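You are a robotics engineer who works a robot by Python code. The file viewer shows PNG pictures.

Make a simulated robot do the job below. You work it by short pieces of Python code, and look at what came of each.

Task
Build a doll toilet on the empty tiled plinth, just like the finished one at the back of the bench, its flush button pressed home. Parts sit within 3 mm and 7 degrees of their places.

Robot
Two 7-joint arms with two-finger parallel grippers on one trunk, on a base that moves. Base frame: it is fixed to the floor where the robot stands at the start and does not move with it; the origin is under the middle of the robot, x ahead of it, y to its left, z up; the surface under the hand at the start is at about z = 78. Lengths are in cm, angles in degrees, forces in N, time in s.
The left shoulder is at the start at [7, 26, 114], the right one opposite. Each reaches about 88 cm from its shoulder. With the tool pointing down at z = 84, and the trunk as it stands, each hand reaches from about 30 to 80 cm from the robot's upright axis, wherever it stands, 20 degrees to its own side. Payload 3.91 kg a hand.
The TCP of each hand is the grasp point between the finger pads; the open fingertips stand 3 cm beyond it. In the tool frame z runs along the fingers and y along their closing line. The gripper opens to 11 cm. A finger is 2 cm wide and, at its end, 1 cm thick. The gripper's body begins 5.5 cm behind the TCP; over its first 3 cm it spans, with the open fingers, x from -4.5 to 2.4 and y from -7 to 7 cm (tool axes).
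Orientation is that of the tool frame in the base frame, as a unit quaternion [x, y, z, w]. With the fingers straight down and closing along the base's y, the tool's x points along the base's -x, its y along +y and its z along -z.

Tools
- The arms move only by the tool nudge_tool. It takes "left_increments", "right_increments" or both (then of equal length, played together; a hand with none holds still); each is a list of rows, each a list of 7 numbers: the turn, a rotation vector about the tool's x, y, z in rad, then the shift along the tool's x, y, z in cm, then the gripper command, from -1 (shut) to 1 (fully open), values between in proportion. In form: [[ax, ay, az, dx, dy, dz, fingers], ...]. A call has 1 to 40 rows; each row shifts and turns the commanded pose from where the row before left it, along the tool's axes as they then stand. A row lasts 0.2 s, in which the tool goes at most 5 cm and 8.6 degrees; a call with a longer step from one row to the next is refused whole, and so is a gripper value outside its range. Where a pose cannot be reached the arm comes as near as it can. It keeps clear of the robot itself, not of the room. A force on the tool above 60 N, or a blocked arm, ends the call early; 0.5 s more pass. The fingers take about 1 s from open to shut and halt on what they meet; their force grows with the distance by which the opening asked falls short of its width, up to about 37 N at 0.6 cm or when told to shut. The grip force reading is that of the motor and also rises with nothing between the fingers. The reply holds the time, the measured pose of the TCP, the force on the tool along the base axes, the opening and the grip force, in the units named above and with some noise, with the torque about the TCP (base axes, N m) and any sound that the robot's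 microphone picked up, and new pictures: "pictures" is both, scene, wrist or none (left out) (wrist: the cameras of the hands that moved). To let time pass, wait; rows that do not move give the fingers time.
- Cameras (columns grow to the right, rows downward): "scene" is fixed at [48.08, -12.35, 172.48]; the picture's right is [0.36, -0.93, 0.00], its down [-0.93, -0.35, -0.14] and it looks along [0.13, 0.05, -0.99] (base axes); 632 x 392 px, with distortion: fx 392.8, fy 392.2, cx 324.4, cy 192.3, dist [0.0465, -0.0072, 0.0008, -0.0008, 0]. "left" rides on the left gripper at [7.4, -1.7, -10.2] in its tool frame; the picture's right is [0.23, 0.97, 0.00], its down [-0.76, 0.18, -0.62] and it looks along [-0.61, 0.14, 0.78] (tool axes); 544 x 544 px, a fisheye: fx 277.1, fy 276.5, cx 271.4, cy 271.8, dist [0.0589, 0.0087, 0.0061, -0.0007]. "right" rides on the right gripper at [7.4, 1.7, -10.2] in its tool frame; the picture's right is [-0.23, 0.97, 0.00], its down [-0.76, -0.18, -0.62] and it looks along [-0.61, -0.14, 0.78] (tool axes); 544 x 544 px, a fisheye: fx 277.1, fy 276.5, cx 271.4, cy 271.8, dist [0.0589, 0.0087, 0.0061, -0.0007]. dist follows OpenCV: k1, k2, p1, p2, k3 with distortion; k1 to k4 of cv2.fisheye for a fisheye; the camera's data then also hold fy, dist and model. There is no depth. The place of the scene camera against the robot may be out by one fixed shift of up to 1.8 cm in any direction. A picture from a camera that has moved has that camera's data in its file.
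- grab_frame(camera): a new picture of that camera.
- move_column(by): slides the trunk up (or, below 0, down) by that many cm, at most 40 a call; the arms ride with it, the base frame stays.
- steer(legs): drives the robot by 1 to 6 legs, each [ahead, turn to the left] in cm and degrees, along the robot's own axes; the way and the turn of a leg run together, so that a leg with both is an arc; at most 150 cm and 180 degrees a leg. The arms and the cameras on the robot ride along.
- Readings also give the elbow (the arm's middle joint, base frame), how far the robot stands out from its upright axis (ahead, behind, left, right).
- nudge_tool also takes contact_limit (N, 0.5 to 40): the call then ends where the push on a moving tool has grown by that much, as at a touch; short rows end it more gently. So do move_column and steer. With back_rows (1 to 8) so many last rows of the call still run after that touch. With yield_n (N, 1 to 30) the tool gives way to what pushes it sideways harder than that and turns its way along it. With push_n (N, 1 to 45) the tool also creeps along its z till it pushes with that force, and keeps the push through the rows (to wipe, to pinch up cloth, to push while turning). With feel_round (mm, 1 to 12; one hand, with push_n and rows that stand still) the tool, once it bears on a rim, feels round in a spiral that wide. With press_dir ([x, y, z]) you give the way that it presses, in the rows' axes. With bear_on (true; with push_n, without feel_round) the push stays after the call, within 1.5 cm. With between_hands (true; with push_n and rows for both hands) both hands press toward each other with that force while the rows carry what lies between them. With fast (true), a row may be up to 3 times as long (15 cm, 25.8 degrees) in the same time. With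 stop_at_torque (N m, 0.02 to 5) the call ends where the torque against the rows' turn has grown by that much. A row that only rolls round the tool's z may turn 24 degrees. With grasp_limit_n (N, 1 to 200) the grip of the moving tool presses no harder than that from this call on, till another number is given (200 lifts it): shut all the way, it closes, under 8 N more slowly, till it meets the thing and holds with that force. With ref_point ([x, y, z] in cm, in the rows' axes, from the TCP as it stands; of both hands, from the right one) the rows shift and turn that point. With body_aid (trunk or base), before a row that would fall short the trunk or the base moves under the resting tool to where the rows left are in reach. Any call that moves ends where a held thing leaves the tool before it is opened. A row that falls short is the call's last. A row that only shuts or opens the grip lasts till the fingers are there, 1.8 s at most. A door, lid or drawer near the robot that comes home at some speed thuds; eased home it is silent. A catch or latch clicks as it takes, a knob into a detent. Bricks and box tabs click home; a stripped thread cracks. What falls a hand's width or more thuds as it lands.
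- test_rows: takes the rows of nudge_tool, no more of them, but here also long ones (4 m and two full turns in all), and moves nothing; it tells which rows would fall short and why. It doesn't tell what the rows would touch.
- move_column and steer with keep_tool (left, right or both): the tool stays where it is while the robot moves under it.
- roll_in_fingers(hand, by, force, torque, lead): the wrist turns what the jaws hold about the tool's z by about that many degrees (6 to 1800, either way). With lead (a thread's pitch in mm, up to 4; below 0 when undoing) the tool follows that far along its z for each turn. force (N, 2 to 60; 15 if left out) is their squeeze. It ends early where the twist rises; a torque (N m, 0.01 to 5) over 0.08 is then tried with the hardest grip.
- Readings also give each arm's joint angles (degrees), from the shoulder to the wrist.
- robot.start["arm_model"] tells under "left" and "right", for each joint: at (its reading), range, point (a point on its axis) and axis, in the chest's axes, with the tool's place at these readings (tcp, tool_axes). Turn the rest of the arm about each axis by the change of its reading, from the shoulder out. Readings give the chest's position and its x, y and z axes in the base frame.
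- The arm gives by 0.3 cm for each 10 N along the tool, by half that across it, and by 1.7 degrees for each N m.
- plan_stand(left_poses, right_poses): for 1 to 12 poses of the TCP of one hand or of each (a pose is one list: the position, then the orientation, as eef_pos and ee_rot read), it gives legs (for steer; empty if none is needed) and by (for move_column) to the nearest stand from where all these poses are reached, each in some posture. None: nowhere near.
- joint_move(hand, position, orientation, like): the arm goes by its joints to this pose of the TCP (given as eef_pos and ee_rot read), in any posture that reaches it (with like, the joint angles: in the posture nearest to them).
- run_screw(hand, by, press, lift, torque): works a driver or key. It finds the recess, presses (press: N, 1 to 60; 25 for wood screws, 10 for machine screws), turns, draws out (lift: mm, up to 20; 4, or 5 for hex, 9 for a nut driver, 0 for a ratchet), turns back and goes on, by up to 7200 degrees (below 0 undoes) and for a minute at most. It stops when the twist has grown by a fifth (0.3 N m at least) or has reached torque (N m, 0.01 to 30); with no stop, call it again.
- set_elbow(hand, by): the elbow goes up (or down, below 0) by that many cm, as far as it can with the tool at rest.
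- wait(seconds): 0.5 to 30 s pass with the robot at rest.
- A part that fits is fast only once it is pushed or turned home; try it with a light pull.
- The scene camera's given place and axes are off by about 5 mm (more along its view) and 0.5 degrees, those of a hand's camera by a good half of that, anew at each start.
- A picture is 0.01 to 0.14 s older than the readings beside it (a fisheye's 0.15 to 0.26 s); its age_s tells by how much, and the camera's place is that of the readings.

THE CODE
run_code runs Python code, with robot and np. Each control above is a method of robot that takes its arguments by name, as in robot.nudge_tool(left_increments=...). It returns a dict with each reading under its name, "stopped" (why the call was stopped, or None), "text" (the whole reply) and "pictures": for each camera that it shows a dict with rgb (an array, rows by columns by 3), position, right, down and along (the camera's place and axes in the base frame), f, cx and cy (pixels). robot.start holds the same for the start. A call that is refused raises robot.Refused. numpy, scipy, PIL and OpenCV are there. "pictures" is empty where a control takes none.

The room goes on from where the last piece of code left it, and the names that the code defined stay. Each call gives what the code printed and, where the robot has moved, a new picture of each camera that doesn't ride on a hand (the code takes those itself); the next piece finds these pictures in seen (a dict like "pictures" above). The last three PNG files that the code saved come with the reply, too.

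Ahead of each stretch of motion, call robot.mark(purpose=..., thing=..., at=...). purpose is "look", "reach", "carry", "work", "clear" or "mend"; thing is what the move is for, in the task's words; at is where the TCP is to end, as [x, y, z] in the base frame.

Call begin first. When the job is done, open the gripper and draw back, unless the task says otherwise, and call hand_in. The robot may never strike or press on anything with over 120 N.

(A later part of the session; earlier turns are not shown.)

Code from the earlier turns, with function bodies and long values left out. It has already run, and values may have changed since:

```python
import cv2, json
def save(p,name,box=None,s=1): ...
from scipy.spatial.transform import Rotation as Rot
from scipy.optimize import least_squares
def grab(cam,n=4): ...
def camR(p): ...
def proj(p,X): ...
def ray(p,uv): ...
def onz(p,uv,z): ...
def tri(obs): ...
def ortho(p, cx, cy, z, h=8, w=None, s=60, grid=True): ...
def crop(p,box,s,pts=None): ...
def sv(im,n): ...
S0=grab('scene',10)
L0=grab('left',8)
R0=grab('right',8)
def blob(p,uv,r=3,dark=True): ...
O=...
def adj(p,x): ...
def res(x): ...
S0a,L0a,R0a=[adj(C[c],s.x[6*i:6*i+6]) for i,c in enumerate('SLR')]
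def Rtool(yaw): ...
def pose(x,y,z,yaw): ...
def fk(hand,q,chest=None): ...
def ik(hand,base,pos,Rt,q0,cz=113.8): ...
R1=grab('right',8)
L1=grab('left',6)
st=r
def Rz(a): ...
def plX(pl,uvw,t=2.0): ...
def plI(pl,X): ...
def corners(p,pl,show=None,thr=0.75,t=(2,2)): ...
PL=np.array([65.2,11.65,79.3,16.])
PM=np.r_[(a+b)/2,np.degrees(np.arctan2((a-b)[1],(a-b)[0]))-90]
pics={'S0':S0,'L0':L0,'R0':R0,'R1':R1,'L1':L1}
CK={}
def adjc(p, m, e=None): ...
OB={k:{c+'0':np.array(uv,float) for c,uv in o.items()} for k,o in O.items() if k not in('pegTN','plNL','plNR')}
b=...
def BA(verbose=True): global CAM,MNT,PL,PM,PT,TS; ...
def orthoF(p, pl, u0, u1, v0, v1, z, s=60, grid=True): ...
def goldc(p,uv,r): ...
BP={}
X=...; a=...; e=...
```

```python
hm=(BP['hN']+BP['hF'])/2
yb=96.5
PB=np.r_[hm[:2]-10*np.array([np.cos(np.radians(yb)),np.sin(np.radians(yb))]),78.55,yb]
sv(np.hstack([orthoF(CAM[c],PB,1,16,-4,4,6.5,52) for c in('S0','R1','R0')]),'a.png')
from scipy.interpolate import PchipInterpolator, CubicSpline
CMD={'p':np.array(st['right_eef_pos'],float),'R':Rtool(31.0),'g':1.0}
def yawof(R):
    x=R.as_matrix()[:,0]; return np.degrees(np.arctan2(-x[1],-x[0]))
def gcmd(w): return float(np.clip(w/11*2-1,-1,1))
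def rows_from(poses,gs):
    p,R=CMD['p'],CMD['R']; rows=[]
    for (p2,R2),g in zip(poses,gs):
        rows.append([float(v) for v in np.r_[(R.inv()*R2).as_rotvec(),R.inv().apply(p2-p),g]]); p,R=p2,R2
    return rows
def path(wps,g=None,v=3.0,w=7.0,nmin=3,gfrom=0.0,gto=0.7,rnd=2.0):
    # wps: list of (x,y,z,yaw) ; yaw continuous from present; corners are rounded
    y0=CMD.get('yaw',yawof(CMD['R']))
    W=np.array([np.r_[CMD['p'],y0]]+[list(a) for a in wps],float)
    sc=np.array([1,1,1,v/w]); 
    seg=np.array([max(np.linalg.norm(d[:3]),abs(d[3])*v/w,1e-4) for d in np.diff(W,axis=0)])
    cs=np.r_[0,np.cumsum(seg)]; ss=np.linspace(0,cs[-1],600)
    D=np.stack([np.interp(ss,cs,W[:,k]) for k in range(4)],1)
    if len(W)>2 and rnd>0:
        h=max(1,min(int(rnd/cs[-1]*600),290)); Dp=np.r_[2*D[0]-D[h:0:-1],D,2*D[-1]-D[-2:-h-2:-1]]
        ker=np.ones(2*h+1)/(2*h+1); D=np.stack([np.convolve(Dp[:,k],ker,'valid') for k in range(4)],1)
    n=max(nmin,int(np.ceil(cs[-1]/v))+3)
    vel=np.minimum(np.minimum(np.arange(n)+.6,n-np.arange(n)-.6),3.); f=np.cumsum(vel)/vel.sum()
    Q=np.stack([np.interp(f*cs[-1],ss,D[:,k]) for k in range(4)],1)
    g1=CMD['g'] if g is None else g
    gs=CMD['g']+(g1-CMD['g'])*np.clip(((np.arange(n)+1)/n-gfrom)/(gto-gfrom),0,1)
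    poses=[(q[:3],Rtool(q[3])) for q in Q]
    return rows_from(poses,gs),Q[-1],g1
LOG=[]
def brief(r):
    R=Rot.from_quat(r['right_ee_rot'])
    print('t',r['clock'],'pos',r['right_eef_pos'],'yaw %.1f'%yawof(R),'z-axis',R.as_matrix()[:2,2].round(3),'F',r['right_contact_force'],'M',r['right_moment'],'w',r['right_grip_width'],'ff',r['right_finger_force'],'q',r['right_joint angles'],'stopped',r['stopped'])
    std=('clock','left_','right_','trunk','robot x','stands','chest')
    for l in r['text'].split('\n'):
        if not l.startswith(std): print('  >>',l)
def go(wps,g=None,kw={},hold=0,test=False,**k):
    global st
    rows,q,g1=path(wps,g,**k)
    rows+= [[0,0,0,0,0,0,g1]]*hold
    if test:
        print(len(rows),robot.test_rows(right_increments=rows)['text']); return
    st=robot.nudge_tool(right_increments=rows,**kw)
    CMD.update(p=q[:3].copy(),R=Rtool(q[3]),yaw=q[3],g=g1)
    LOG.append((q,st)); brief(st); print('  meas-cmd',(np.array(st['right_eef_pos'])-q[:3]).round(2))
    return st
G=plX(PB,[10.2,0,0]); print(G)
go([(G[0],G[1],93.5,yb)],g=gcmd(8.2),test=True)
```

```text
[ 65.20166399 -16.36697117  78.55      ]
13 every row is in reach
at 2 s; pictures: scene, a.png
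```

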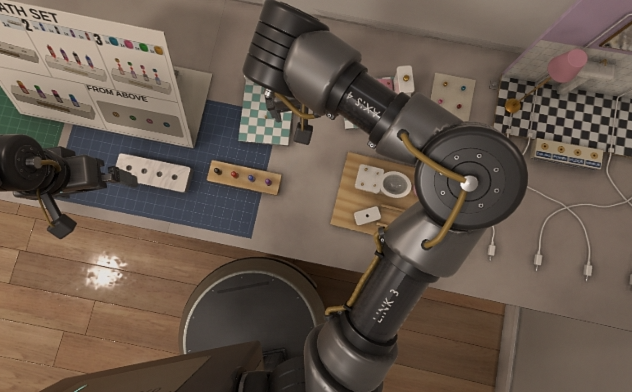

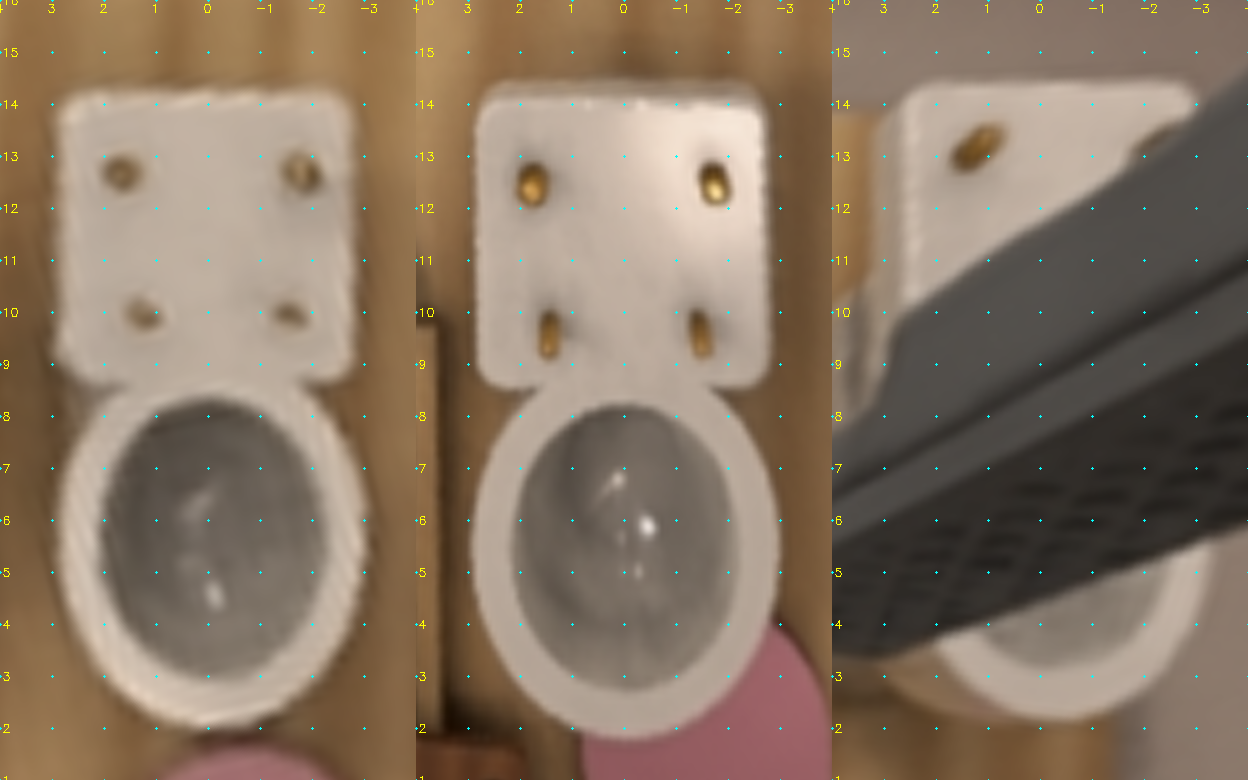

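```python
robot.mark(purpose='reach',thing='toilet bowl',at=[65.2,-16.4,86.0])
go([(G[0],G[1],92.5,yb)],g=gcmd(8.2))
R2=grab('right',8); S2=grab('scene',4)
save(R2,'r.png',None,2)
```

```text
t 5.2 pos [65.33, -16.37, 92.58] yaw 96.7 z-axis [0.001 0.001] F [-0.4, 0.3, 0.9] M [-0.01, -0.04, -0.02] w 8.21 ff 0.1 q [133.0, 65.6, -137.1, 122.2, -75.3, 10.2, 75.3] stopped None
  >> right joints allow a turn about the tool's z of: [90.0, -240.0]
  meas-cmd [ 0.13 -0.    0.08]
at 5 s; pictures: scene, r.png
```

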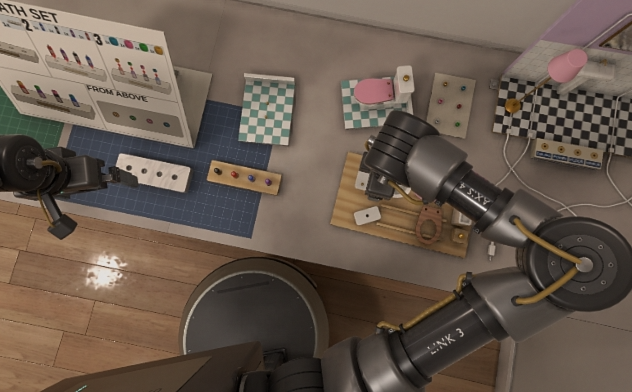

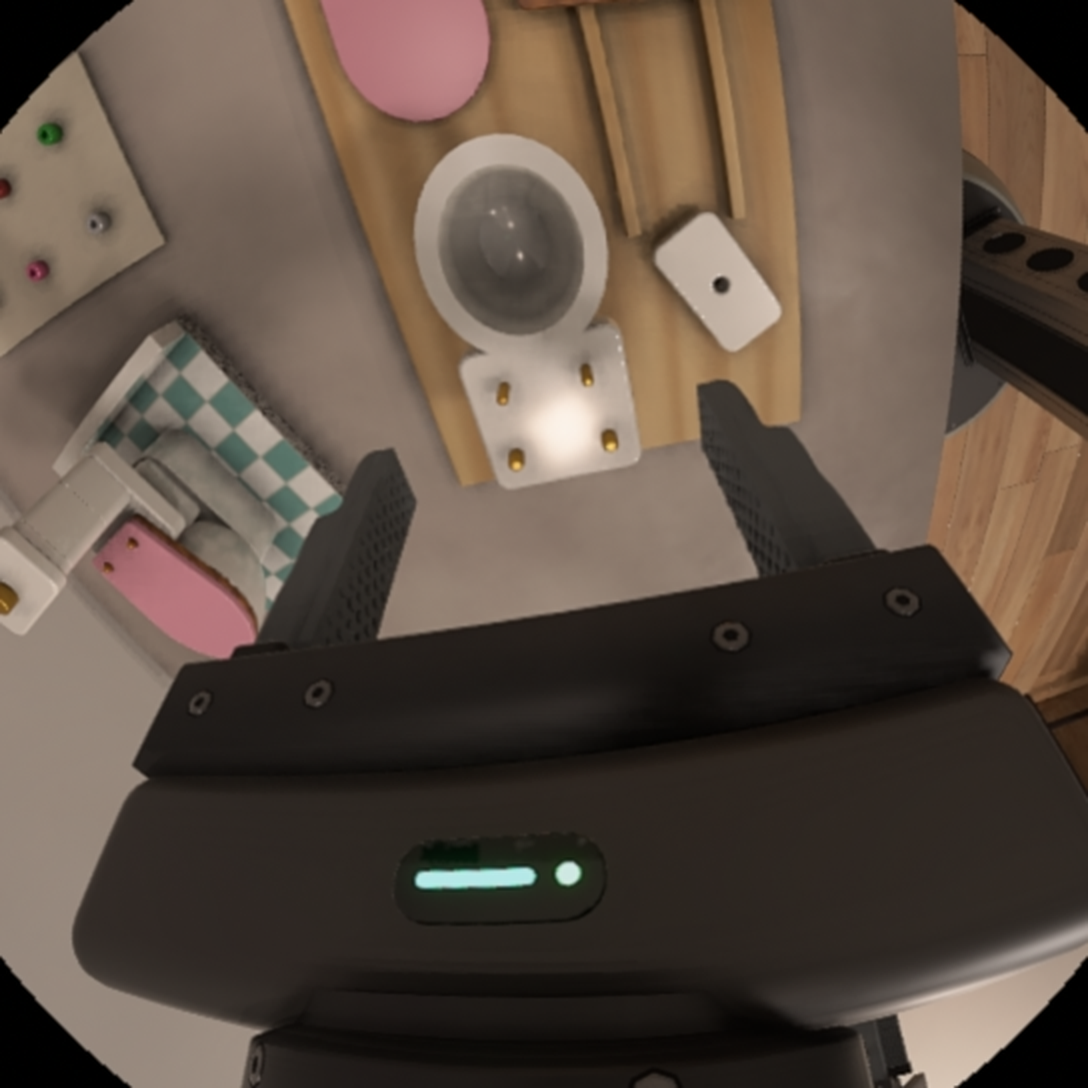

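```python
pics['R2']=R2
c=adjc(R2,MNT['R'])
CK['R2','M']=corners(c,PM,thr=.93); print(len(CK['R2','M']))
OB['tlid']['R2']=blob(R2,(360.5,142.2),6)
OB['trayFL']['R2']=np.array([230.8,242.8]);OB['trayNL']['R2']=np.array([400,210.3])
for k,(a,b,cc) in {'bgreen':((457.3,124.3),(58.3,196.3),(24.6,66.3)),'bsilver':((436.7,121.6),(83.5,196.5),(48.5,111)),'bpink':((440,101.3),(89.5,224.7),(18.6,135))}.items():
    pass
BA()
sv(crop(R2,(0,150,180,340),6,[v[0] for v in CK['R2','M'].values()]),'a.png')
sv(np.hstack([orthoF(CAM[c],PB,1,16,-4,4,6.8,52) for c in('S0','R1','R2')]),'b.png')
sv(crop(R2,(180,150,400,270),5),'c.png')
```

```text
10
S0 P 0.13; S0 M 0.1; L0 P 0.09; R1 P 0.13; R1 M 0.17; L1 P 0.15; R2 M 0.17; 
S [-0.55 -0.77  0.92 -0.53 -0.35  0.03]
L [-0.03 -0.01  0.43  0.01 -0.1   0.11]
R [-0.12  0.29 -0.13 -0.44 -0.03 -0.1 ]
L0 [ 0.12  0.   -0.1  -0.   -0.02  0.04]
R0 [-0.06 -0.04 -0.   -0.03  0.02  0.03]
R1 [ 0.01  0.03  0.12  0.04 -0.    0.12]
L1 [-0.05 -0.03  0.04 -0.01  0.02 -0.06]
R2 [-0.01  0.04 -0.04  0.03 -0.01 -0.29]
PL [65.48 11.42 79.27 15.2 ] PM [ 81.3   -3.22  79.27 -64.53] TS [2.014 2.013]
tlid [ 57.92 -18.08  79.75]; seatA [ 64.2  -30.27  79.83]; seatB [ 64.6  -33.05  79.85]; pinkN [ 68.73 -33.97  79.01]; pinkF [ 71.48 -33.3   79.04]; tank [ 66.12 -38.01  83.21]; button [ 61.08 -39.36  81.25]; trayNL [ 52.99 -10.58  78.45]; trayFL [70.86 -8.39 78.44]; trayFR [ 74.75 -40.41  78.55]; rackNL [52.27 20.43 79.41]; rackFL [57.18 21.23 79.34]; rackFR [59.89  4.41 79.04]; rackNR [54.95  3.64 79.07]; h1 [48.48 38.16 80.28]; h2 [49.06 34.59 80.26]; h3 [49.66 31.04 80.22]; h4 [50.24 27.45 80.2 ];
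at 5 s; pictures: a.png, b.png, c.png
```

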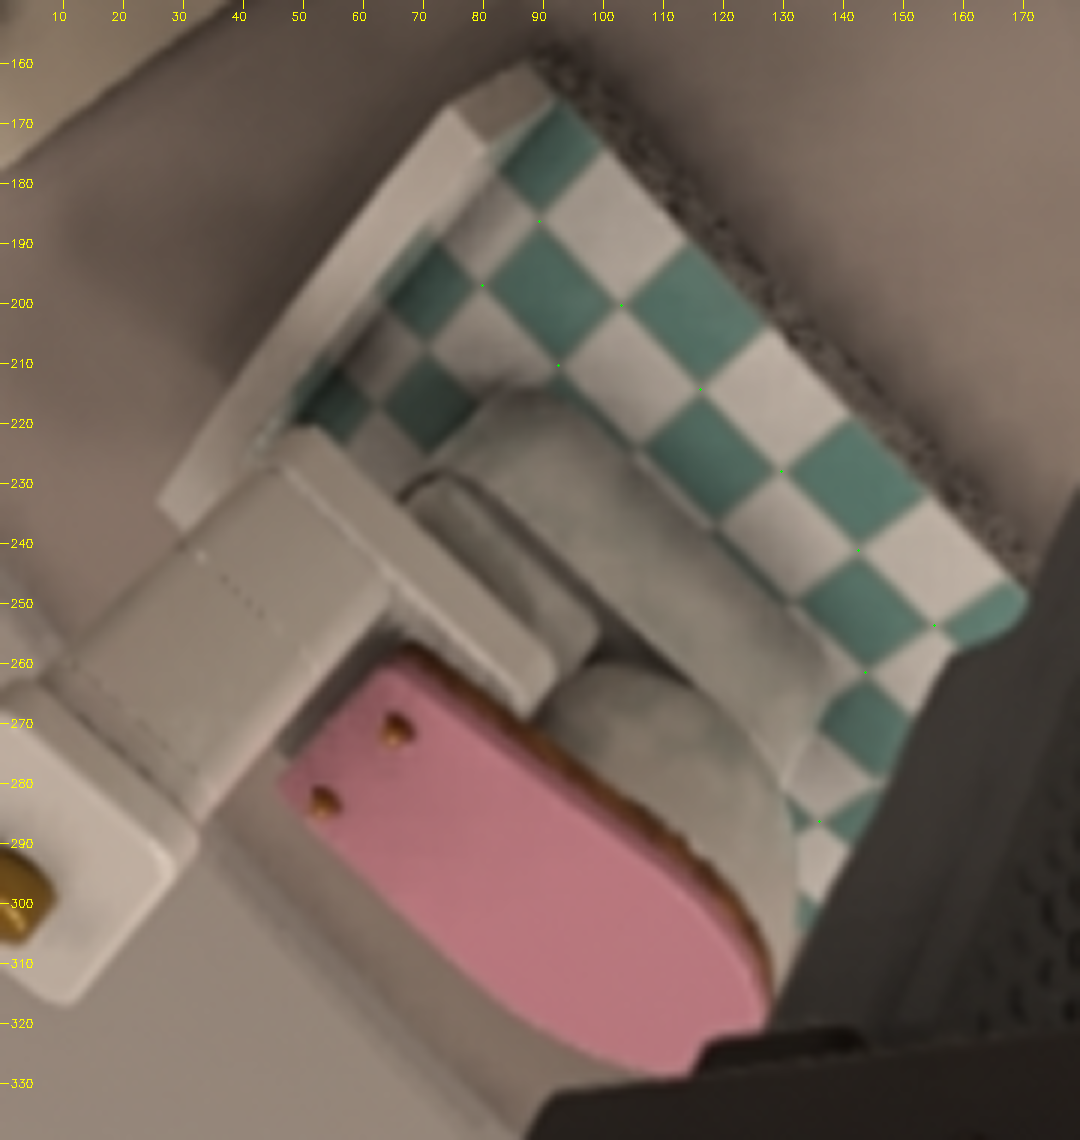

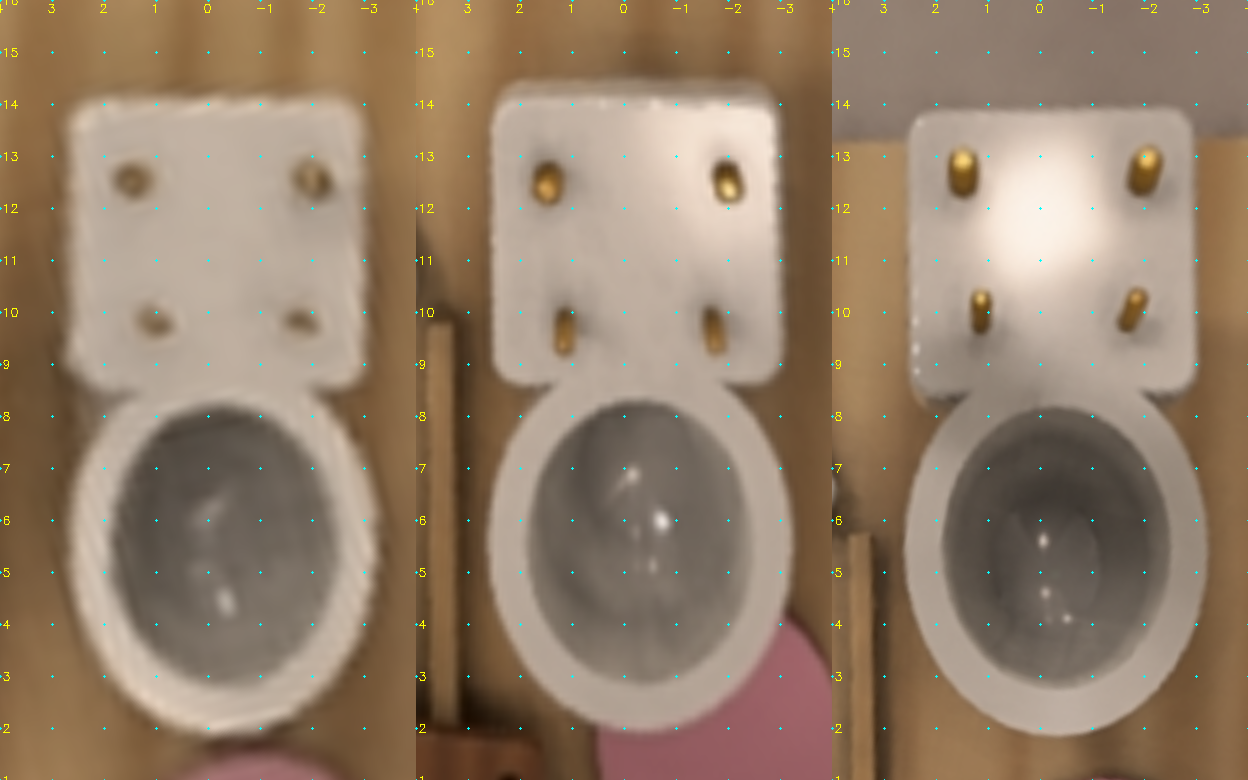

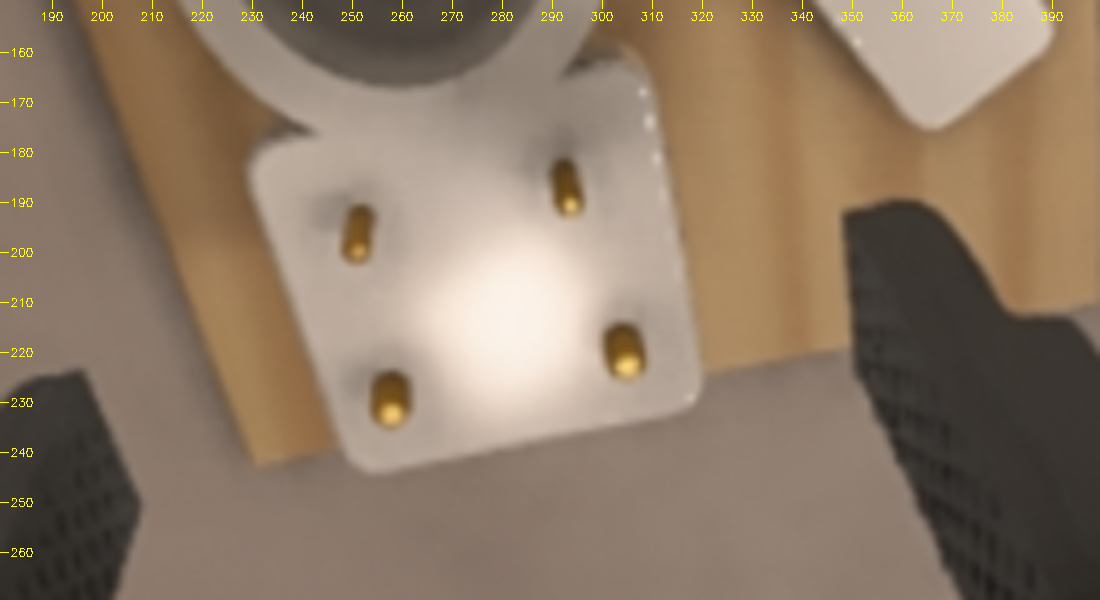

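```python
sv(np.hstack([crop(R2,(170,210,220,265),10),crop(R2,(335,180,385,235),10)]),'a.png')
sv(np.hstack([crop(R1,(150,218,200,273),10),crop(R1,(360,178,410,233),10)]),'b.png')
def toolcam(p,r):
    Rt=Rot.from_quat(r['right_ee_rot']); 
    return Rt.inv().apply(p['position']-np.array(r['right_eef_pos'])), camR(p)@Rt.as_matrix()
print(toolcam(R2,st)); print(toolcam(R0,robot.start))
def sideF(p,pl,u0,u1,z0,z1,v,s=60):
    n=int((z1-z0)*s);m=int((u1-u0)*s); ii,jj=np.mgrid[0:n,0:m]
    X=plX(pl,np.stack([u0+jj/s,np.full((n,m),v,float),z1-ii/s],-1))
    uv=proj(p,X).astype(np.float32); im=cv2.remap(p['rgb'],uv[...,0],uv[...,1],cv2.INTER_CUBIC)
    for z in range(int(np.ceil(z0)),int(z1)+1):
        i=int(round((z1-z)*s)); cv2.putText(im,str(z),(2,i+4),0,.4,(255,255,0),1)
        for u in range(int(np.ceil(u0)),int(u1)+1): cv2.circle(im,(int(round((u-u0)*s)),i),1,(0,255,255),-1)
    for u in range(int(np.ceil(u0)),int(u1)+1): cv2.putText(im,str(u),(int(round((u-u0)*s))-5,12),0,.4,(255,255,0),1)
    return im
sv(sideF(CAM['R2'],PM,1,17,-1,15,-2.8,60),'c.png')
```

```text
(array([  7.5021554 ,   1.65742482, -10.21247313]), array([[-2.26740444e-01,  9.73954870e-01, -8.25625814e-04],
       [-7.60137941e-01, -1.77492896e-01, -6.25049264e-01],
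       [-6.08916317e-01, -1.41096358e-01,  7.80584868e-01]]))
(array([  7.31,   1.54, -10.28]), array([[-2.26576849e-01,  9.73993273e-01, -1.91169291e-04],
       [-7.61426437e-01, -1.77250512e-01, -6.23547943e-01],
       [-6.07365386e-01, -1.41135966e-01,  7.81785090e-01]]))
at 5 s; pictures: a.png, b.png, c.png
```

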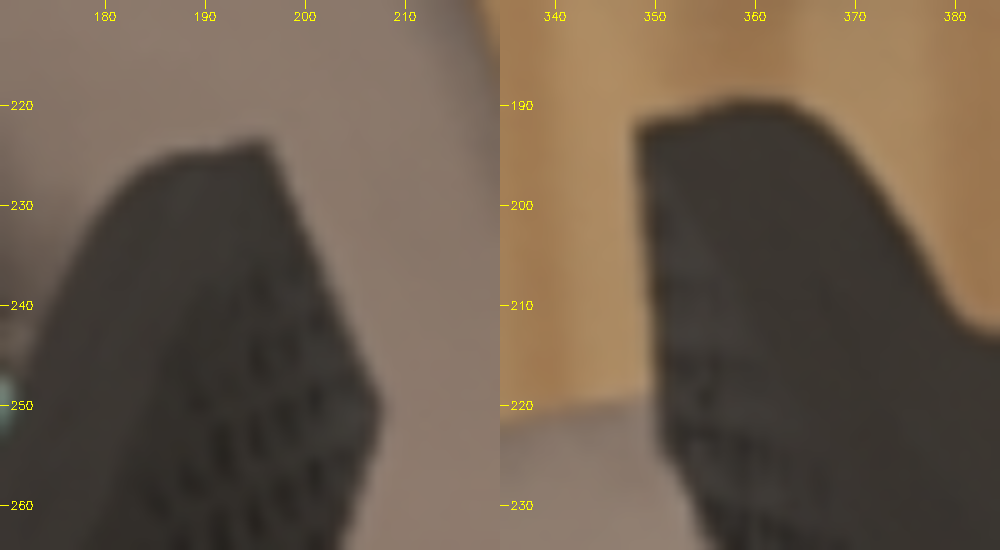

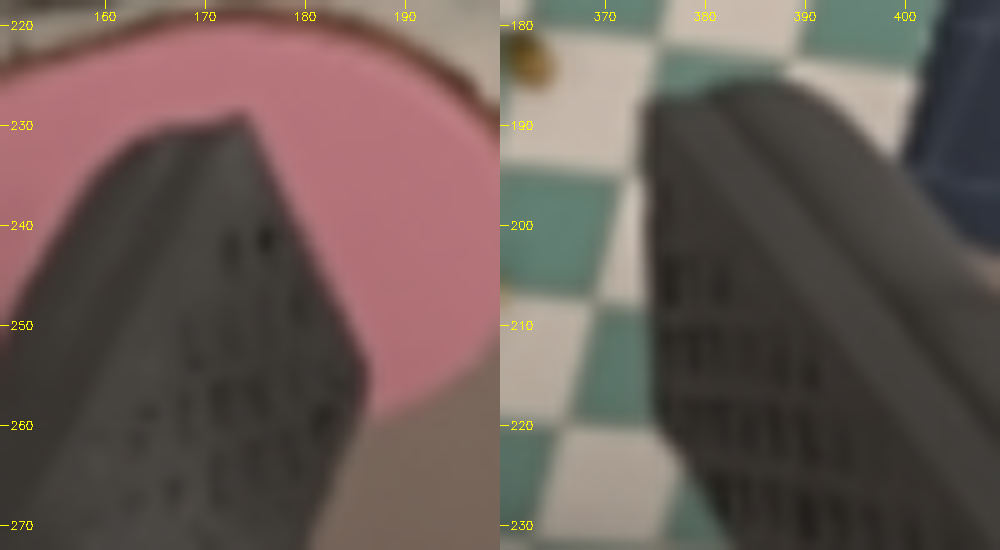

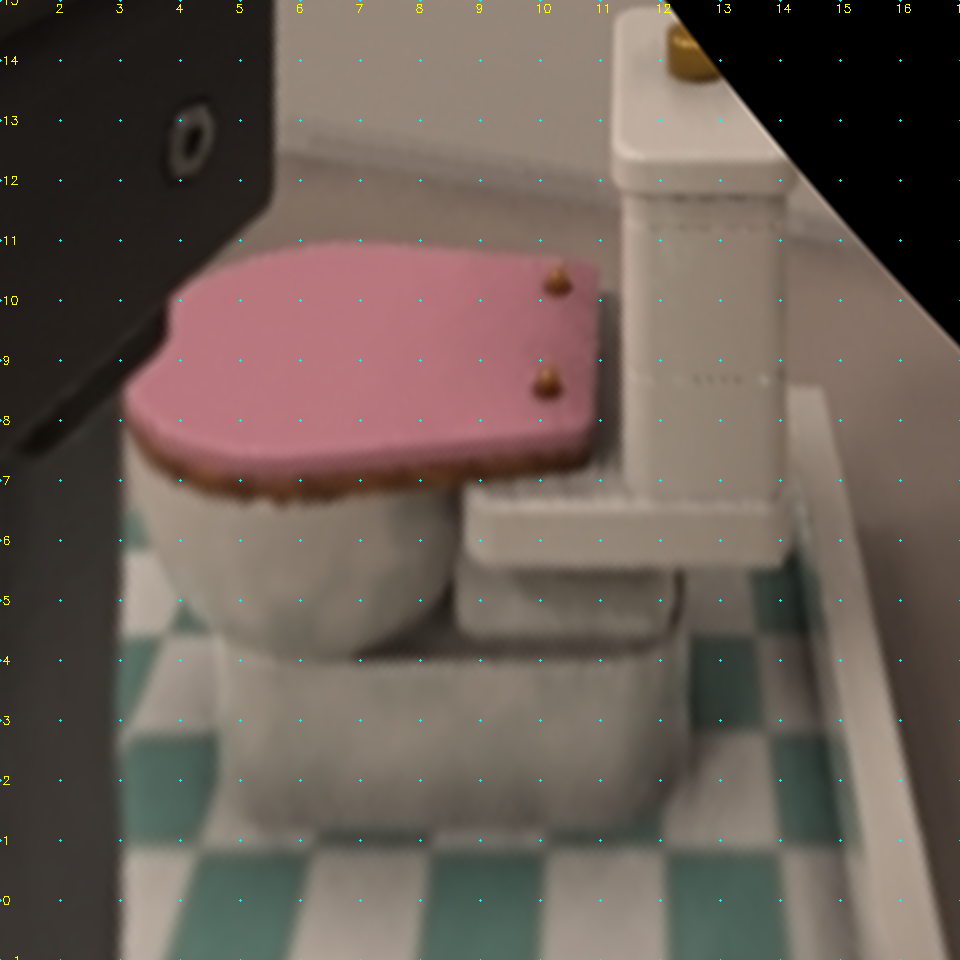

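```python
az=np.arctan2(0.2266,0.974); el=np.arccos(0.7817)
MR=np.array([[-np.sin(az),np.cos(az),0],[-np.cos(az)*np.cos(el),-np.sin(az)*np.cos(el),-np.sin(el)],[-np.cos(az)*np.sin(el),-np.sin(az)*np.sin(el),np.cos(el)]])
MP=np.array([7.4,1.72,-10.2])
TC=dict(R2); TC['position']=MP; TC['right'],TC['down'],TC['along']=MR
def implied(p):
    Rt=Rot.from_matrix(camR(p).T@MR); return p['position']-Rt.apply(MP),Rt
def fuse(p,r,cmd=None):
    p1,R1_=implied(p); p2,R2_=np.array(r['right_eef_pos']),Rot.from_quat(r['right_ee_rot'])
    ps=[p1,p2];Rs=[R1_,R2_]
    if cmd is not None: ps+=[np.array(cmd[:3])]; Rs+=[Rtool(cmd[3])]*2
    pm=np.mean(ps,0); Rm=Rot.concatenate(Rs).mean()
    print('implied',p1.round(2),round(yawof(R1_),2),R1_.as_matrix()[:2,2].round(4),'read',p2,round(yawof(R2_),2),'fused',pm.round(2))
    q=dict(p); q['position']=pm+Rm.apply(MP); q['right'],q['down'],q['along']=MR@Rm.as_matrix().T; q['tp']=pm;q['tR']=Rm
    return q
pics['R0']=fuse(R0,robot.start); pics['R1']=fuse(R1,{'right_eef_pos':[69.96,-0.1,103.95],'right_ee_rot':[-0.267,0.964,0,-0.001]}); pics['R2']=fuse(R2,st,LOG[-1][0])
FING=[(8.21,(196.4,223.2),(207.9,250.3),(347.9,191.6),(350.4,224.3)),(10.98,(174.0,228.5),(186.7,255.0),(373.5,187.7),(375.1,220.2))]
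def BA(verbose=True):
    global CAM,PL,PM,TS,PT,MNT,FG,TCa
    hp=[n for n in pics if n[0]!='S']; nm=[k for k in OB if len(OB[k])>1]
    Xi=np.array([tri([(pics[c],uv) for c,uv in OB[k].items()])[0] for k in nm])
    x0=np.r_[np.zeros(18),PL,PM[[0,1,3]],1,3,0,np.zeros(6*len(hp)),Xi.ravel()]
    def un(x):
        m=dict(zip('SLR',x[:18].reshape(3,6))); pl=x[18:22]; pm=np.array([x[22],x[23],x[20],x[24]]); fg=x[25:28]
        e=dict(zip(hp,x[28:28+6*len(hp)].reshape(-1,6)))
        cams={n:adjc(p,m[n[0]],e.get(n)) for n,p in pics.items()}
        return m,pl,pm,fg,e,cams,dict(zip(nm,x[28+6*len(hp):].reshape(-1,3)))
    def f(x,det=False):
        m,pl,pm,fg,e,cams,pt=un(x)
        r=[m['S'][:3]/1.0,m['S'][3:]/.4,m['L'][:3]/.2,m['L'][3:]/.25,m['R'][:3]/.2,m['R'][3:]/.25,(fg-[1,3,0])/[.2,.1,.1]]
        tc=adjc(TC,m['R'])
        for w,*uv in FING:
            h=w/2+fg[2]; d=proj(tc,[[fg[0],-h,fg[1]],[-fg[0],-h,fg[1]],[fg[0],h,fg[1]],[-fg[0],h,fg[1]]])-np.array(uv); r.append(d.ravel()/.5)
            if det: print('fing',d.round(1).tolist())
        for n in hp: r+= [e[n][:3]/(.07 if n[0]=='R' else .1),e[n][3:]/.13]
        for (n,k),c in CK.items():
            ij=np.array(list(c)); uv=np.array([v[0] for v in c.values()])
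            d=proj(cams[n],plX(pl if k=='P' else pm,np.c_[ij*2.,np.zeros(len(ij))]))-uv
            r.append(d.ravel()/.2)
            if det: print(n,k,np.sqrt((d**2).mean()).round(2),end='; ')
        for n in pics:
            ks=[k for k in nm if n in OB[k]]
            if ks:
                d=proj(cams[n],np.array([pt[k] for k in ks]))-np.array([OB[k][n] for k in ks]); r.append(d.ravel()/.35)
                if det:
                    for k,dd in zip(ks,d):
                        if np.abs(dd).max()>.7: print('\n big',n,k,dd.round(1),end='')
        return np.concatenate(r)
    s=least_squares(f,x0,loss='soft_l1',f_scale=1.5,x_scale='jac')
    MNT,PL,PM,FG,e,CAM,PT=un(s.x); TCa=adjc(TC,MNT['R'])
    if verbose:
        f(s.x,True); print()
        for k in MNT: print(k,MNT[k].round(2))
        for k in e: print(k,e[k].round(2))
        print('PL',PL.round(2),'PM',PM.round(2),'FG',FG.round(3),'cam in tool',TCa['position'].round(2))
        for k in PT: print(k,PT[k].round(2),end='; ')
for nm_,a in {'tN':{'S0':(361.9,183.6),'R1':(153.3,52.2),'R0':(445.7,212.5),'R2':(304.7,220)},'tF':{'S0':(365.6,168.9),'R1':(151,87),'R2':(257.8,229.6)},'hN':{'S0':(374.2,184.9),'R1':(126.2,54.3),'R2':(293,187)},'hF':{'S0':(377.2,172.8),'R1':(125.3,83),'R2':(251.3,196.3)}}.items():
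    OB[nm_]={c:goldc(pics[c],uv,{'S0':3,'R2':7.5}.get(c,5.5)) for c,uv in a.items()}
BA()
print()
X,e=tri([(CAM['S0'],np.array([389.5,94.8])),(CAM['R1'],np.array([139.1,237.5])),(CAM['R2'],np.array([65.6,271.3]))]); print('model pin',plI(PM,X).round(2),e)
X,e=tri([(CAM['S0'],np.array([388,82.7])),(CAM['R2'],np.array([53.6,283.4]))]); print('model pin',plI(PM,X).round(2),e)
```

```text
implied [ 52.54 -34.23 104.13] 0.0 [-0.0001  0.0002] read [ 52.45 -34.05 104.05] -0.0 fused [ 52.49 -34.14 104.09]
implied [ 7.0220e+01 -1.0000e-01  1.0397e+02] 31.0 [-0.0015 -0.0009] read [ 6.9960e+01 -1.0000e-01  1.0395e+02] 30.96 fused [ 7.0090e+01 -1.0000e-01  1.0396e+02]
implied [ 65.4  -16.45  92.61] 96.72 [0.0007 0.0034] read [ 65.33 -16.37  92.58] 96.73 fused [ 65.31 -16.39  92.56]
fing [[-0.4, -0.2], [0.1, 0.6], [0.1, 0.3], [0.3, -0.5]]
fing [[0.2, -0.1], [0.4, 0.3], [-0.1, 0.1], [-0.7, -0.4]]
S0 P 0.13; S0 M 0.1; L0 P 0.09; R1 P 0.14; R1 M 0.17; L1 P 0.15; R2 M 0.18; 
S [-0.68 -0.85  1.43 -0.6  -0.31 -0.06]
L [-0.13 -0.1   0.52  0.05 -0.06  0.04]
R [-0.12  0.34  0.02 -0.39  0.06 -0.24]
L0 [ 0.19  0.02 -0.11  0.01 -0.04  0.06]
R0 [-0.02  0.01 -0.01  0.    0.04  0.06]
R1 [-0.03 -0.02  0.07  0.05  0.03  0.08]
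L1 [-0.06 -0.11  0.02 -0.04  0.03 -0.08]
R2 [ 0.02  0.04 -0.01  0.1  -0.03 -0.3 ]
PL [65.35 11.34 79.34 15.29] PM [ 81.09  -3.18  79.34 -64.41] FG [0.977 2.953 0.093] cam in tool [  7.16   1.54 -10.39]
tlid [ 57.89 -17.97  79.81]; seatA [ 64.15 -30.1   79.89]; seatB [ 64.56 -32.86  79.91]; pinkN [ 68.66 -33.77  79.07]; pinkF [ 71.4  -33.09  79.1 ]; tank [ 66.07 -37.78  83.27]; button [ 61.06 -39.13  81.34]; trayNL [ 52.98 -10.52  78.5 ]; trayFL [70.74 -8.34 78.51]; trayFR [ 74.65 -40.14  78.62]; rackNL [52.21 20.28 79.47]; rackFL [57.09 21.08 79.41]; rackFR [59.81  4.37 79.11]; rackNR [54.9   3.59 79.15]; h1 [48.43 37.89 80.33]; h2 [49.01 34.35 80.31]; h3 [49.6  30.81 80.29]; h4 [50.18 27.25 80.27]; tN [ 63.42 -14.11  85.58]; tF [ 66.81 -13.67  85.53]; hN [ 64.05 -16.75  85.84]; hF [ 66.84 -16.4   85.86]; 
model pin [ 9.98 -1.42  7.58] [array([-0.1, -0.1]), array([-0.1, -0.2]), array([-0.3, -0. ])]
model pin [9.96 1.39 7.54] [array([ 0., -0.]), array([0.1, 0. ])]
at 5 s; pictures: none, as the robot has not moved
```

```python
yb=97.1
hm=(PT['hN']+PT['hF'])/2
PB=np.r_[hm[:2]-9.97*np.array([np.cos(np.radians(yb)),np.sin(np.radians(yb))]),78.52,yb]
G=plX(PB,[10.2,0,0]); print(G)
robot.mark(purpose='reach',thing='toilet bowl',at=[G[0],G[1],86.0])
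go([(G[0]-.05,G[1],86.0,yb-.25)],g=gcmd(7.0),v=1.8,gto=1.0)
R3=grab('right',6); R3=fuse(R3,st,LOG[-1][0])
def grip(g,lim=None,hold=0):
    global st
    kw={} if lim is None else {'grasp_limit_n':lim}
    st=robot.nudge_tool(right_increments=[[0,0,0,0,0,0,g]]*(1+hold),**kw); CMD['g']=g; brief(st); return st
save(R3,'r.png',None,2)
```

```text
[ 65.41508403 -16.35066341  78.52      ]
t 7.0 pos [65.54, -16.47, 86.09] yaw 96.6 z-axis [-0.001  0.001] F [0.2, -0.1, -0.7] M [0.02, 0.03, 0.01] w 7.02 ff 0.1 q [117.8, 67.0, -131.4, 119.5, -71.4, 1.8, 73.2] stopped None
  >> right joints allow a turn about the tool's z of: [100.0, -240.0]
  meas-cmd [ 0.17 -0.12  0.09]
implied [ 65.54 -16.71  86.23] 96.75 [-0.0029 -0.0008] read [ 65.54 -16.47  86.09] 96.65 fused [ 65.48 -16.51  86.11]
at 7 s; pictures: scene, r.png
```

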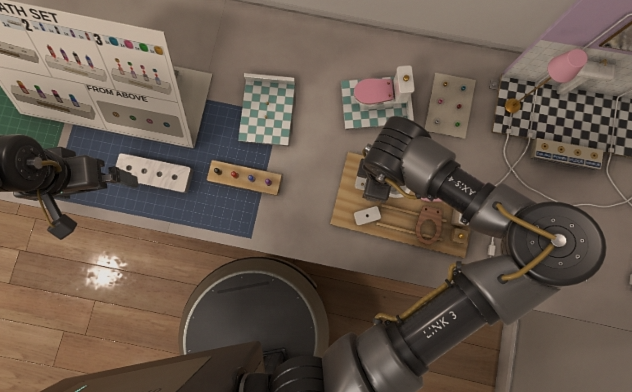

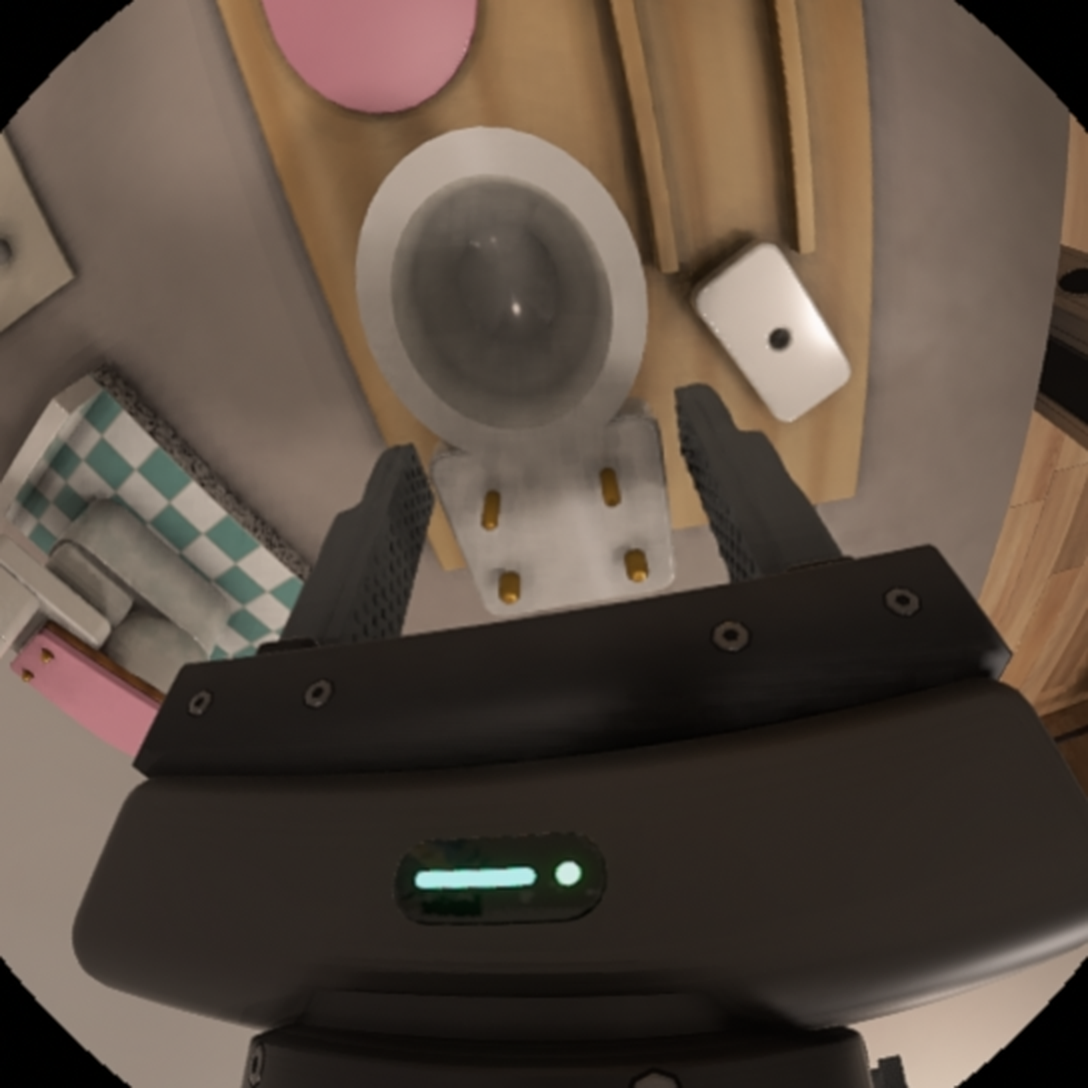

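```python
grip(-1,35)
R4=fuse(grab('right',8),st,LOG[-1][0])
pics['R3']=R3
c=adjc(R3,MNT['R']); CK['R3','M']=corners(c,PM,thr=.92); print(len(CK['R3','M']))
OB['tlid']['R3']=blob(R3,(389.7,169.3),7.5)
for k,uv in {'tN':(318.5,283),'tF':(255,294),'hN':(305,243.3),'hF':(245.5,255)}.items(): OB[k]['R3']=goldc(R3,uv,11)
BA()
sv(np.hstack([orthoF(CAM['R3'],PB,1,16,-4,4,6.6,65),orthoF(adjc(R4,MNT['R']),PB,1,16,-4,4,6.6,65)]),'b.png')
sv(crop(R4,(200,200,360,320),7),'a.png')
```

```text
t 8.2 pos [65.51, -16.43, 86.08] yaw 96.6 z-axis [0.001 0.001] F [-0.8, -1.1, 0.6] M [0.0, 0.04, 0.0] w 5.57 ff 37.0 q [117.7, 67.0, -131.3, 119.5, -71.3, 1.7, 73.2] stopped None
  >> right joints allow a turn about the tool's z of: [100.0, -240.0]
implied [ 65.51 -16.66  86.22] 96.73 [-0.0024 -0.0003] read [ 65.51 -16.43  86.08] 96.65 fused [ 65.46 -16.48  86.1 ]
12
fing [[-0.4, -0.2], [0.1, 0.6], [0.1, 0.3], [0.3, -0.5]]
fing [[0.1, -0.1], [0.4, 0.3], [-0.0, 0.1], [-0.6, -0.5]]
S0 P 0.13; S0 M 0.1; L0 P 0.09; R1 P 0.14; R1 M 0.18; L1 P 0.15; R2 M 0.17; R3 M 0.19; 
S [-0.72 -0.81  1.45 -0.57 -0.27 -0.05]
L [-0.14 -0.11  0.55  0.06 -0.08  0.03]
R [-0.12  0.34  0.05 -0.37  0.09 -0.24]
L0 [ 0.19  0.03 -0.1   0.   -0.04  0.06]
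R0 [-0.03 -0.    0.01 -0.01  0.02  0.04]
R1 [-0.03 -0.03  0.07  0.02 -0.01  0.06]
L1 [-0.05 -0.12  0.02 -0.04  0.03 -0.08]
R2 [ 0.    0.04  0.02  0.04 -0.04 -0.39]
R3 [ 0.02  0.02 -0.06  0.01  0.05  0.04]
PL [65.38 11.32 79.31 15.29] PM [ 81.12  -3.21  79.31 -64.39] FG [0.975 2.947 0.085] cam in tool [  7.14   1.53 -10.38]
tlid [ 57.9  -17.98  79.82]; seatA [ 64.17 -30.11  79.9 ]; seatB [ 64.57 -32.87  79.92]; pinkN [ 68.67 -33.78  79.08]; pinkF [ 71.4  -33.1   79.11]; tank [ 66.07 -37.79  83.29]; button [ 61.07 -39.13  81.37]; trayNL [ 52.99 -10.53  78.52]; trayFL [70.76 -8.36 78.5 ]; trayFR [ 74.66 -40.16  78.64]; rackNL [52.24 20.26 79.44]; rackFL [57.12 21.05 79.38]; rackFR [59.83  4.34 79.1 ]; rackNR [54.92  3.57 79.14]; h1 [48.46 37.87 80.29]; h2 [49.04 34.33 80.27]; h3 [49.63 30.79 80.26]; h4 [50.21 27.23 80.24]; tN [ 63.42 -14.12  85.62]; tF [ 66.81 -13.68  85.59]; hN [ 64.05 -16.76  85.85]; hF [ 66.84 -16.42  85.87];
at 8 s; pictures: scene, b.png, a.png
```

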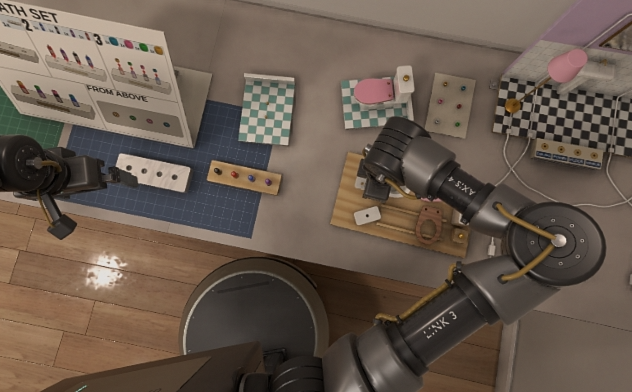

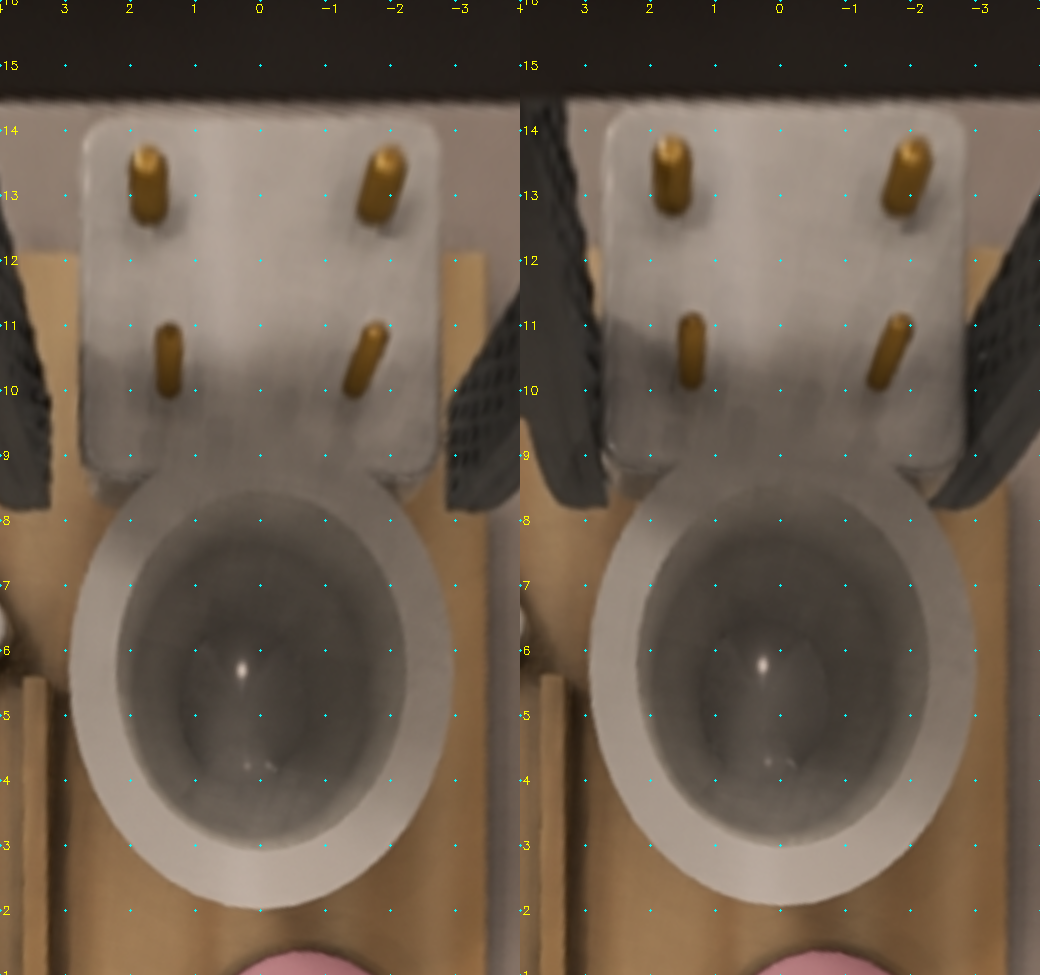

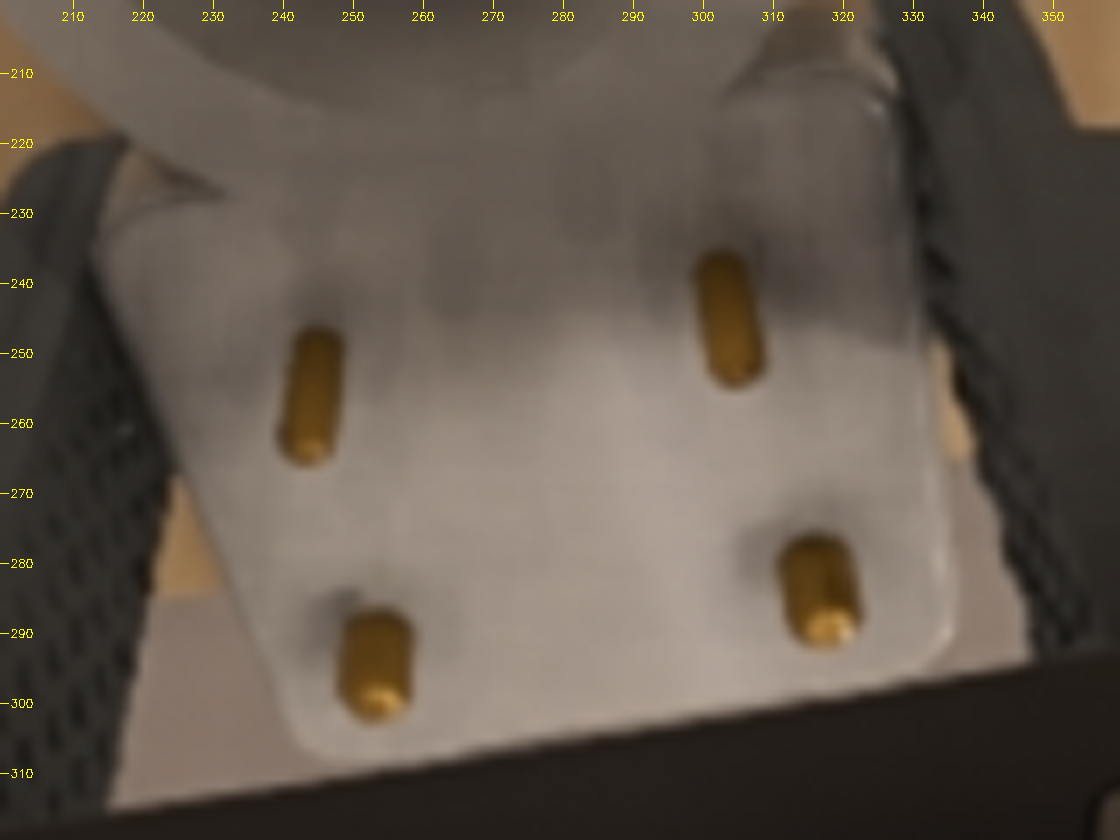

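```python
from scipy.ndimage import map_coordinates as mc, gaussian_filter1d as gf1
def edges(p,X,Xn,rng=4,minG=4):
    uv=proj(p,X); n=proj(p,Xn)-uv; 
    t=np.gradient(uv,axis=0); t/=np.linalg.norm(t,axis=1,keepdims=True)+1e-9
    nn=np.c_[-t[:,1],t[:,0]]; nn*=np.sign((nn*n).sum(1))[:,None]
    s=np.arange(-rng-1,rng+1.01,.2); im=p['rgb'].astype(float)
    prof=0
    for o in(-1,0,1):
        P=uv[:,None]+s[None,:,None]*nn[:,None]+o*t[:,None]
        prof=prof+np.stack([mc(im[...,c],[P[...,1],P[...,0]],order=1) for c in range(3)],-1)/3
    g=np.linalg.norm(gf1(prof,2.5,axis=1,order=1),axis=2)*5
    g[:,:5]=0;g[:,-5:]=0
    k=g.argmax(1); ar=np.arange(len(k)); 
    a,b,c=g[ar,k-1],g[ar,k],g[ar,np.minimum(k+1,len(s)-1)]
    off=s[k]+.2*.5*(a-c)/np.minimum(a-2*b+c,-1e-9)
    ok=(b>minG)&(k>5)&(k<len(s)-6)&(uv.min(1)>3)&(uv.max(1)<p['rgb'].shape[1]-4)
    return uv+off[:,None]*nn,nn,ok
def ell(uc,a,b,z,th):
    return np.c_[uc+a*np.cos(th),b*np.sin(th),np.full(len(th),z)]
def P6(x,L):  # x: x,y,z,yaw,pitch,roll
    return np.asarray(L)@Rot.from_euler('ZYX',x[3:6],degrees=True).as_matrix().T+x[:3]
TH=np.radians(np.linspace(55,305,70))
x=np.r_[PB,0,0]; shp=np.array([5.6,3.5,2.95,6.7])
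for it in range(3):
    E={n:edges(CAM[n],P6(x,ell(*shp,TH)),P6(x,ell(*(shp+[0,.1,.1,0]),TH)),3 if n!='S0' else 1.6) for n in('S0','R1','R2','R3')}
    def f(y):
        xx=np.r_[y[:2],78.52,y[2],0,0]; r=[]
        for n,(uv,nn,ok) in E.items(): r.append(((proj(CAM[n],P6(xx,ell(*y[3:7],TH)))-uv)*nn).sum(1)[ok]*.5)
        L=np.array([[9.97+y[7],1.7,y[8]],[9.97+y[7],-1.7,y[8]],[9.97,1.4,y[9]],[9.97,-1.4,y[9]]])
        for k,l in zip(('tN','tF','hN','hF'),L):
            for n,uv in OB[k].items(): r.append(proj(CAM[n],P6(xx,l[None]))[0]-uv)
        return np.concatenate(r)
    s=least_squares(f,np.r_[x[:2],x[3],shp,2.7,7.1,7.35],loss='soft_l1',f_scale=.3); x=np.r_[s.x[:2],78.52,s.x[2],0,0]; shp=s.x[3:7]
print(s.x.round(2),np.sqrt(np.mean(s.fun**2)))
BSH=shp.copy(); BPIN=np.array([[9.97+s.x[7],1.7,s.x[8]],[9.97+s.x[7],-1.7,s.x[8]],[9.97,1.4,s.x[9]],[9.97,-1.4,s.x[9]]]); XB0=x.copy()
def fitbowl(c,x0,tilt=0.3,zs=0.1,rng=4):
    x=x0.copy()
    for it in range(3):
        uv,nn,ok=edges(c,P6(x,ell(*BSH,TH)),P6(x,ell(*(BSH+[0,.1,.1,0]),TH)),rng)
        pp=proj(c,P6(x,BPIN)); d=np.linalg.norm(P6(x,BPIN)-c['position'],axis=1)
        gp=np.array([goldc(c,q,150/dd+1) for q,dd in zip(pp,d)])
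        def f(y): return np.r_[((proj(c,P6(y,ell(*BSH,TH)))-uv)*nn).sum(1)[ok]*.5,(proj(c,P6(y,BPIN))-gp).ravel(),.3*(y[4:]-x0[4:])/tilt,.3*(y[2]-x0[2])/zs]
        s=least_squares(f,x,loss='soft_l1',f_scale=.3); x=s.x
    print('bowl',x.round(2),'rms',np.sqrt(np.mean(s.fun**2)).round(2),ok.sum()); return x
c4=adjc(R4,MNT['R'])
x3=fitbowl(CAM['R3'],XB0,5,1)
x4=fitbowl(c4,XB0,5,1)
x4=fitbowl(c4,XB0,.2,.1)
def intool(x,p):
    Rp=Rot.from_euler('ZYX',x[3:6],degrees=True); return p['tR'].inv().apply(x[:3]-p['tp']),p['tR'].inv()*Rp
BT=intool(x4,R4); print(BT[0],BT[1].as_matrix().round(3))
```

```text
[ 66.66 -26.49  97.     5.66   3.6    2.91   6.78   2.71   7.09   7.35] 0.08377609745775037
bowl [ 66.68 -26.46  78.48  97.03  -0.24  -0.19] rms 0.07 70
bowl [ 66.65 -26.42  78.59  96.69  -0.11  -0.19] rms 0.07 70
bowl [ 6.664e+01 -2.643e+01  7.860e+01  9.671e+01 -6.000e-02 -4.000e-02] rms 0.08 70
[1.00203516e+01 3.37506373e-03 7.49351944e+00] [[-1.    -0.001  0.001]
 [-0.001  1.     0.001]
 [-0.001  0.001 -1.   ]]
at 8 s; pictures: none, as the robot has not moved
```

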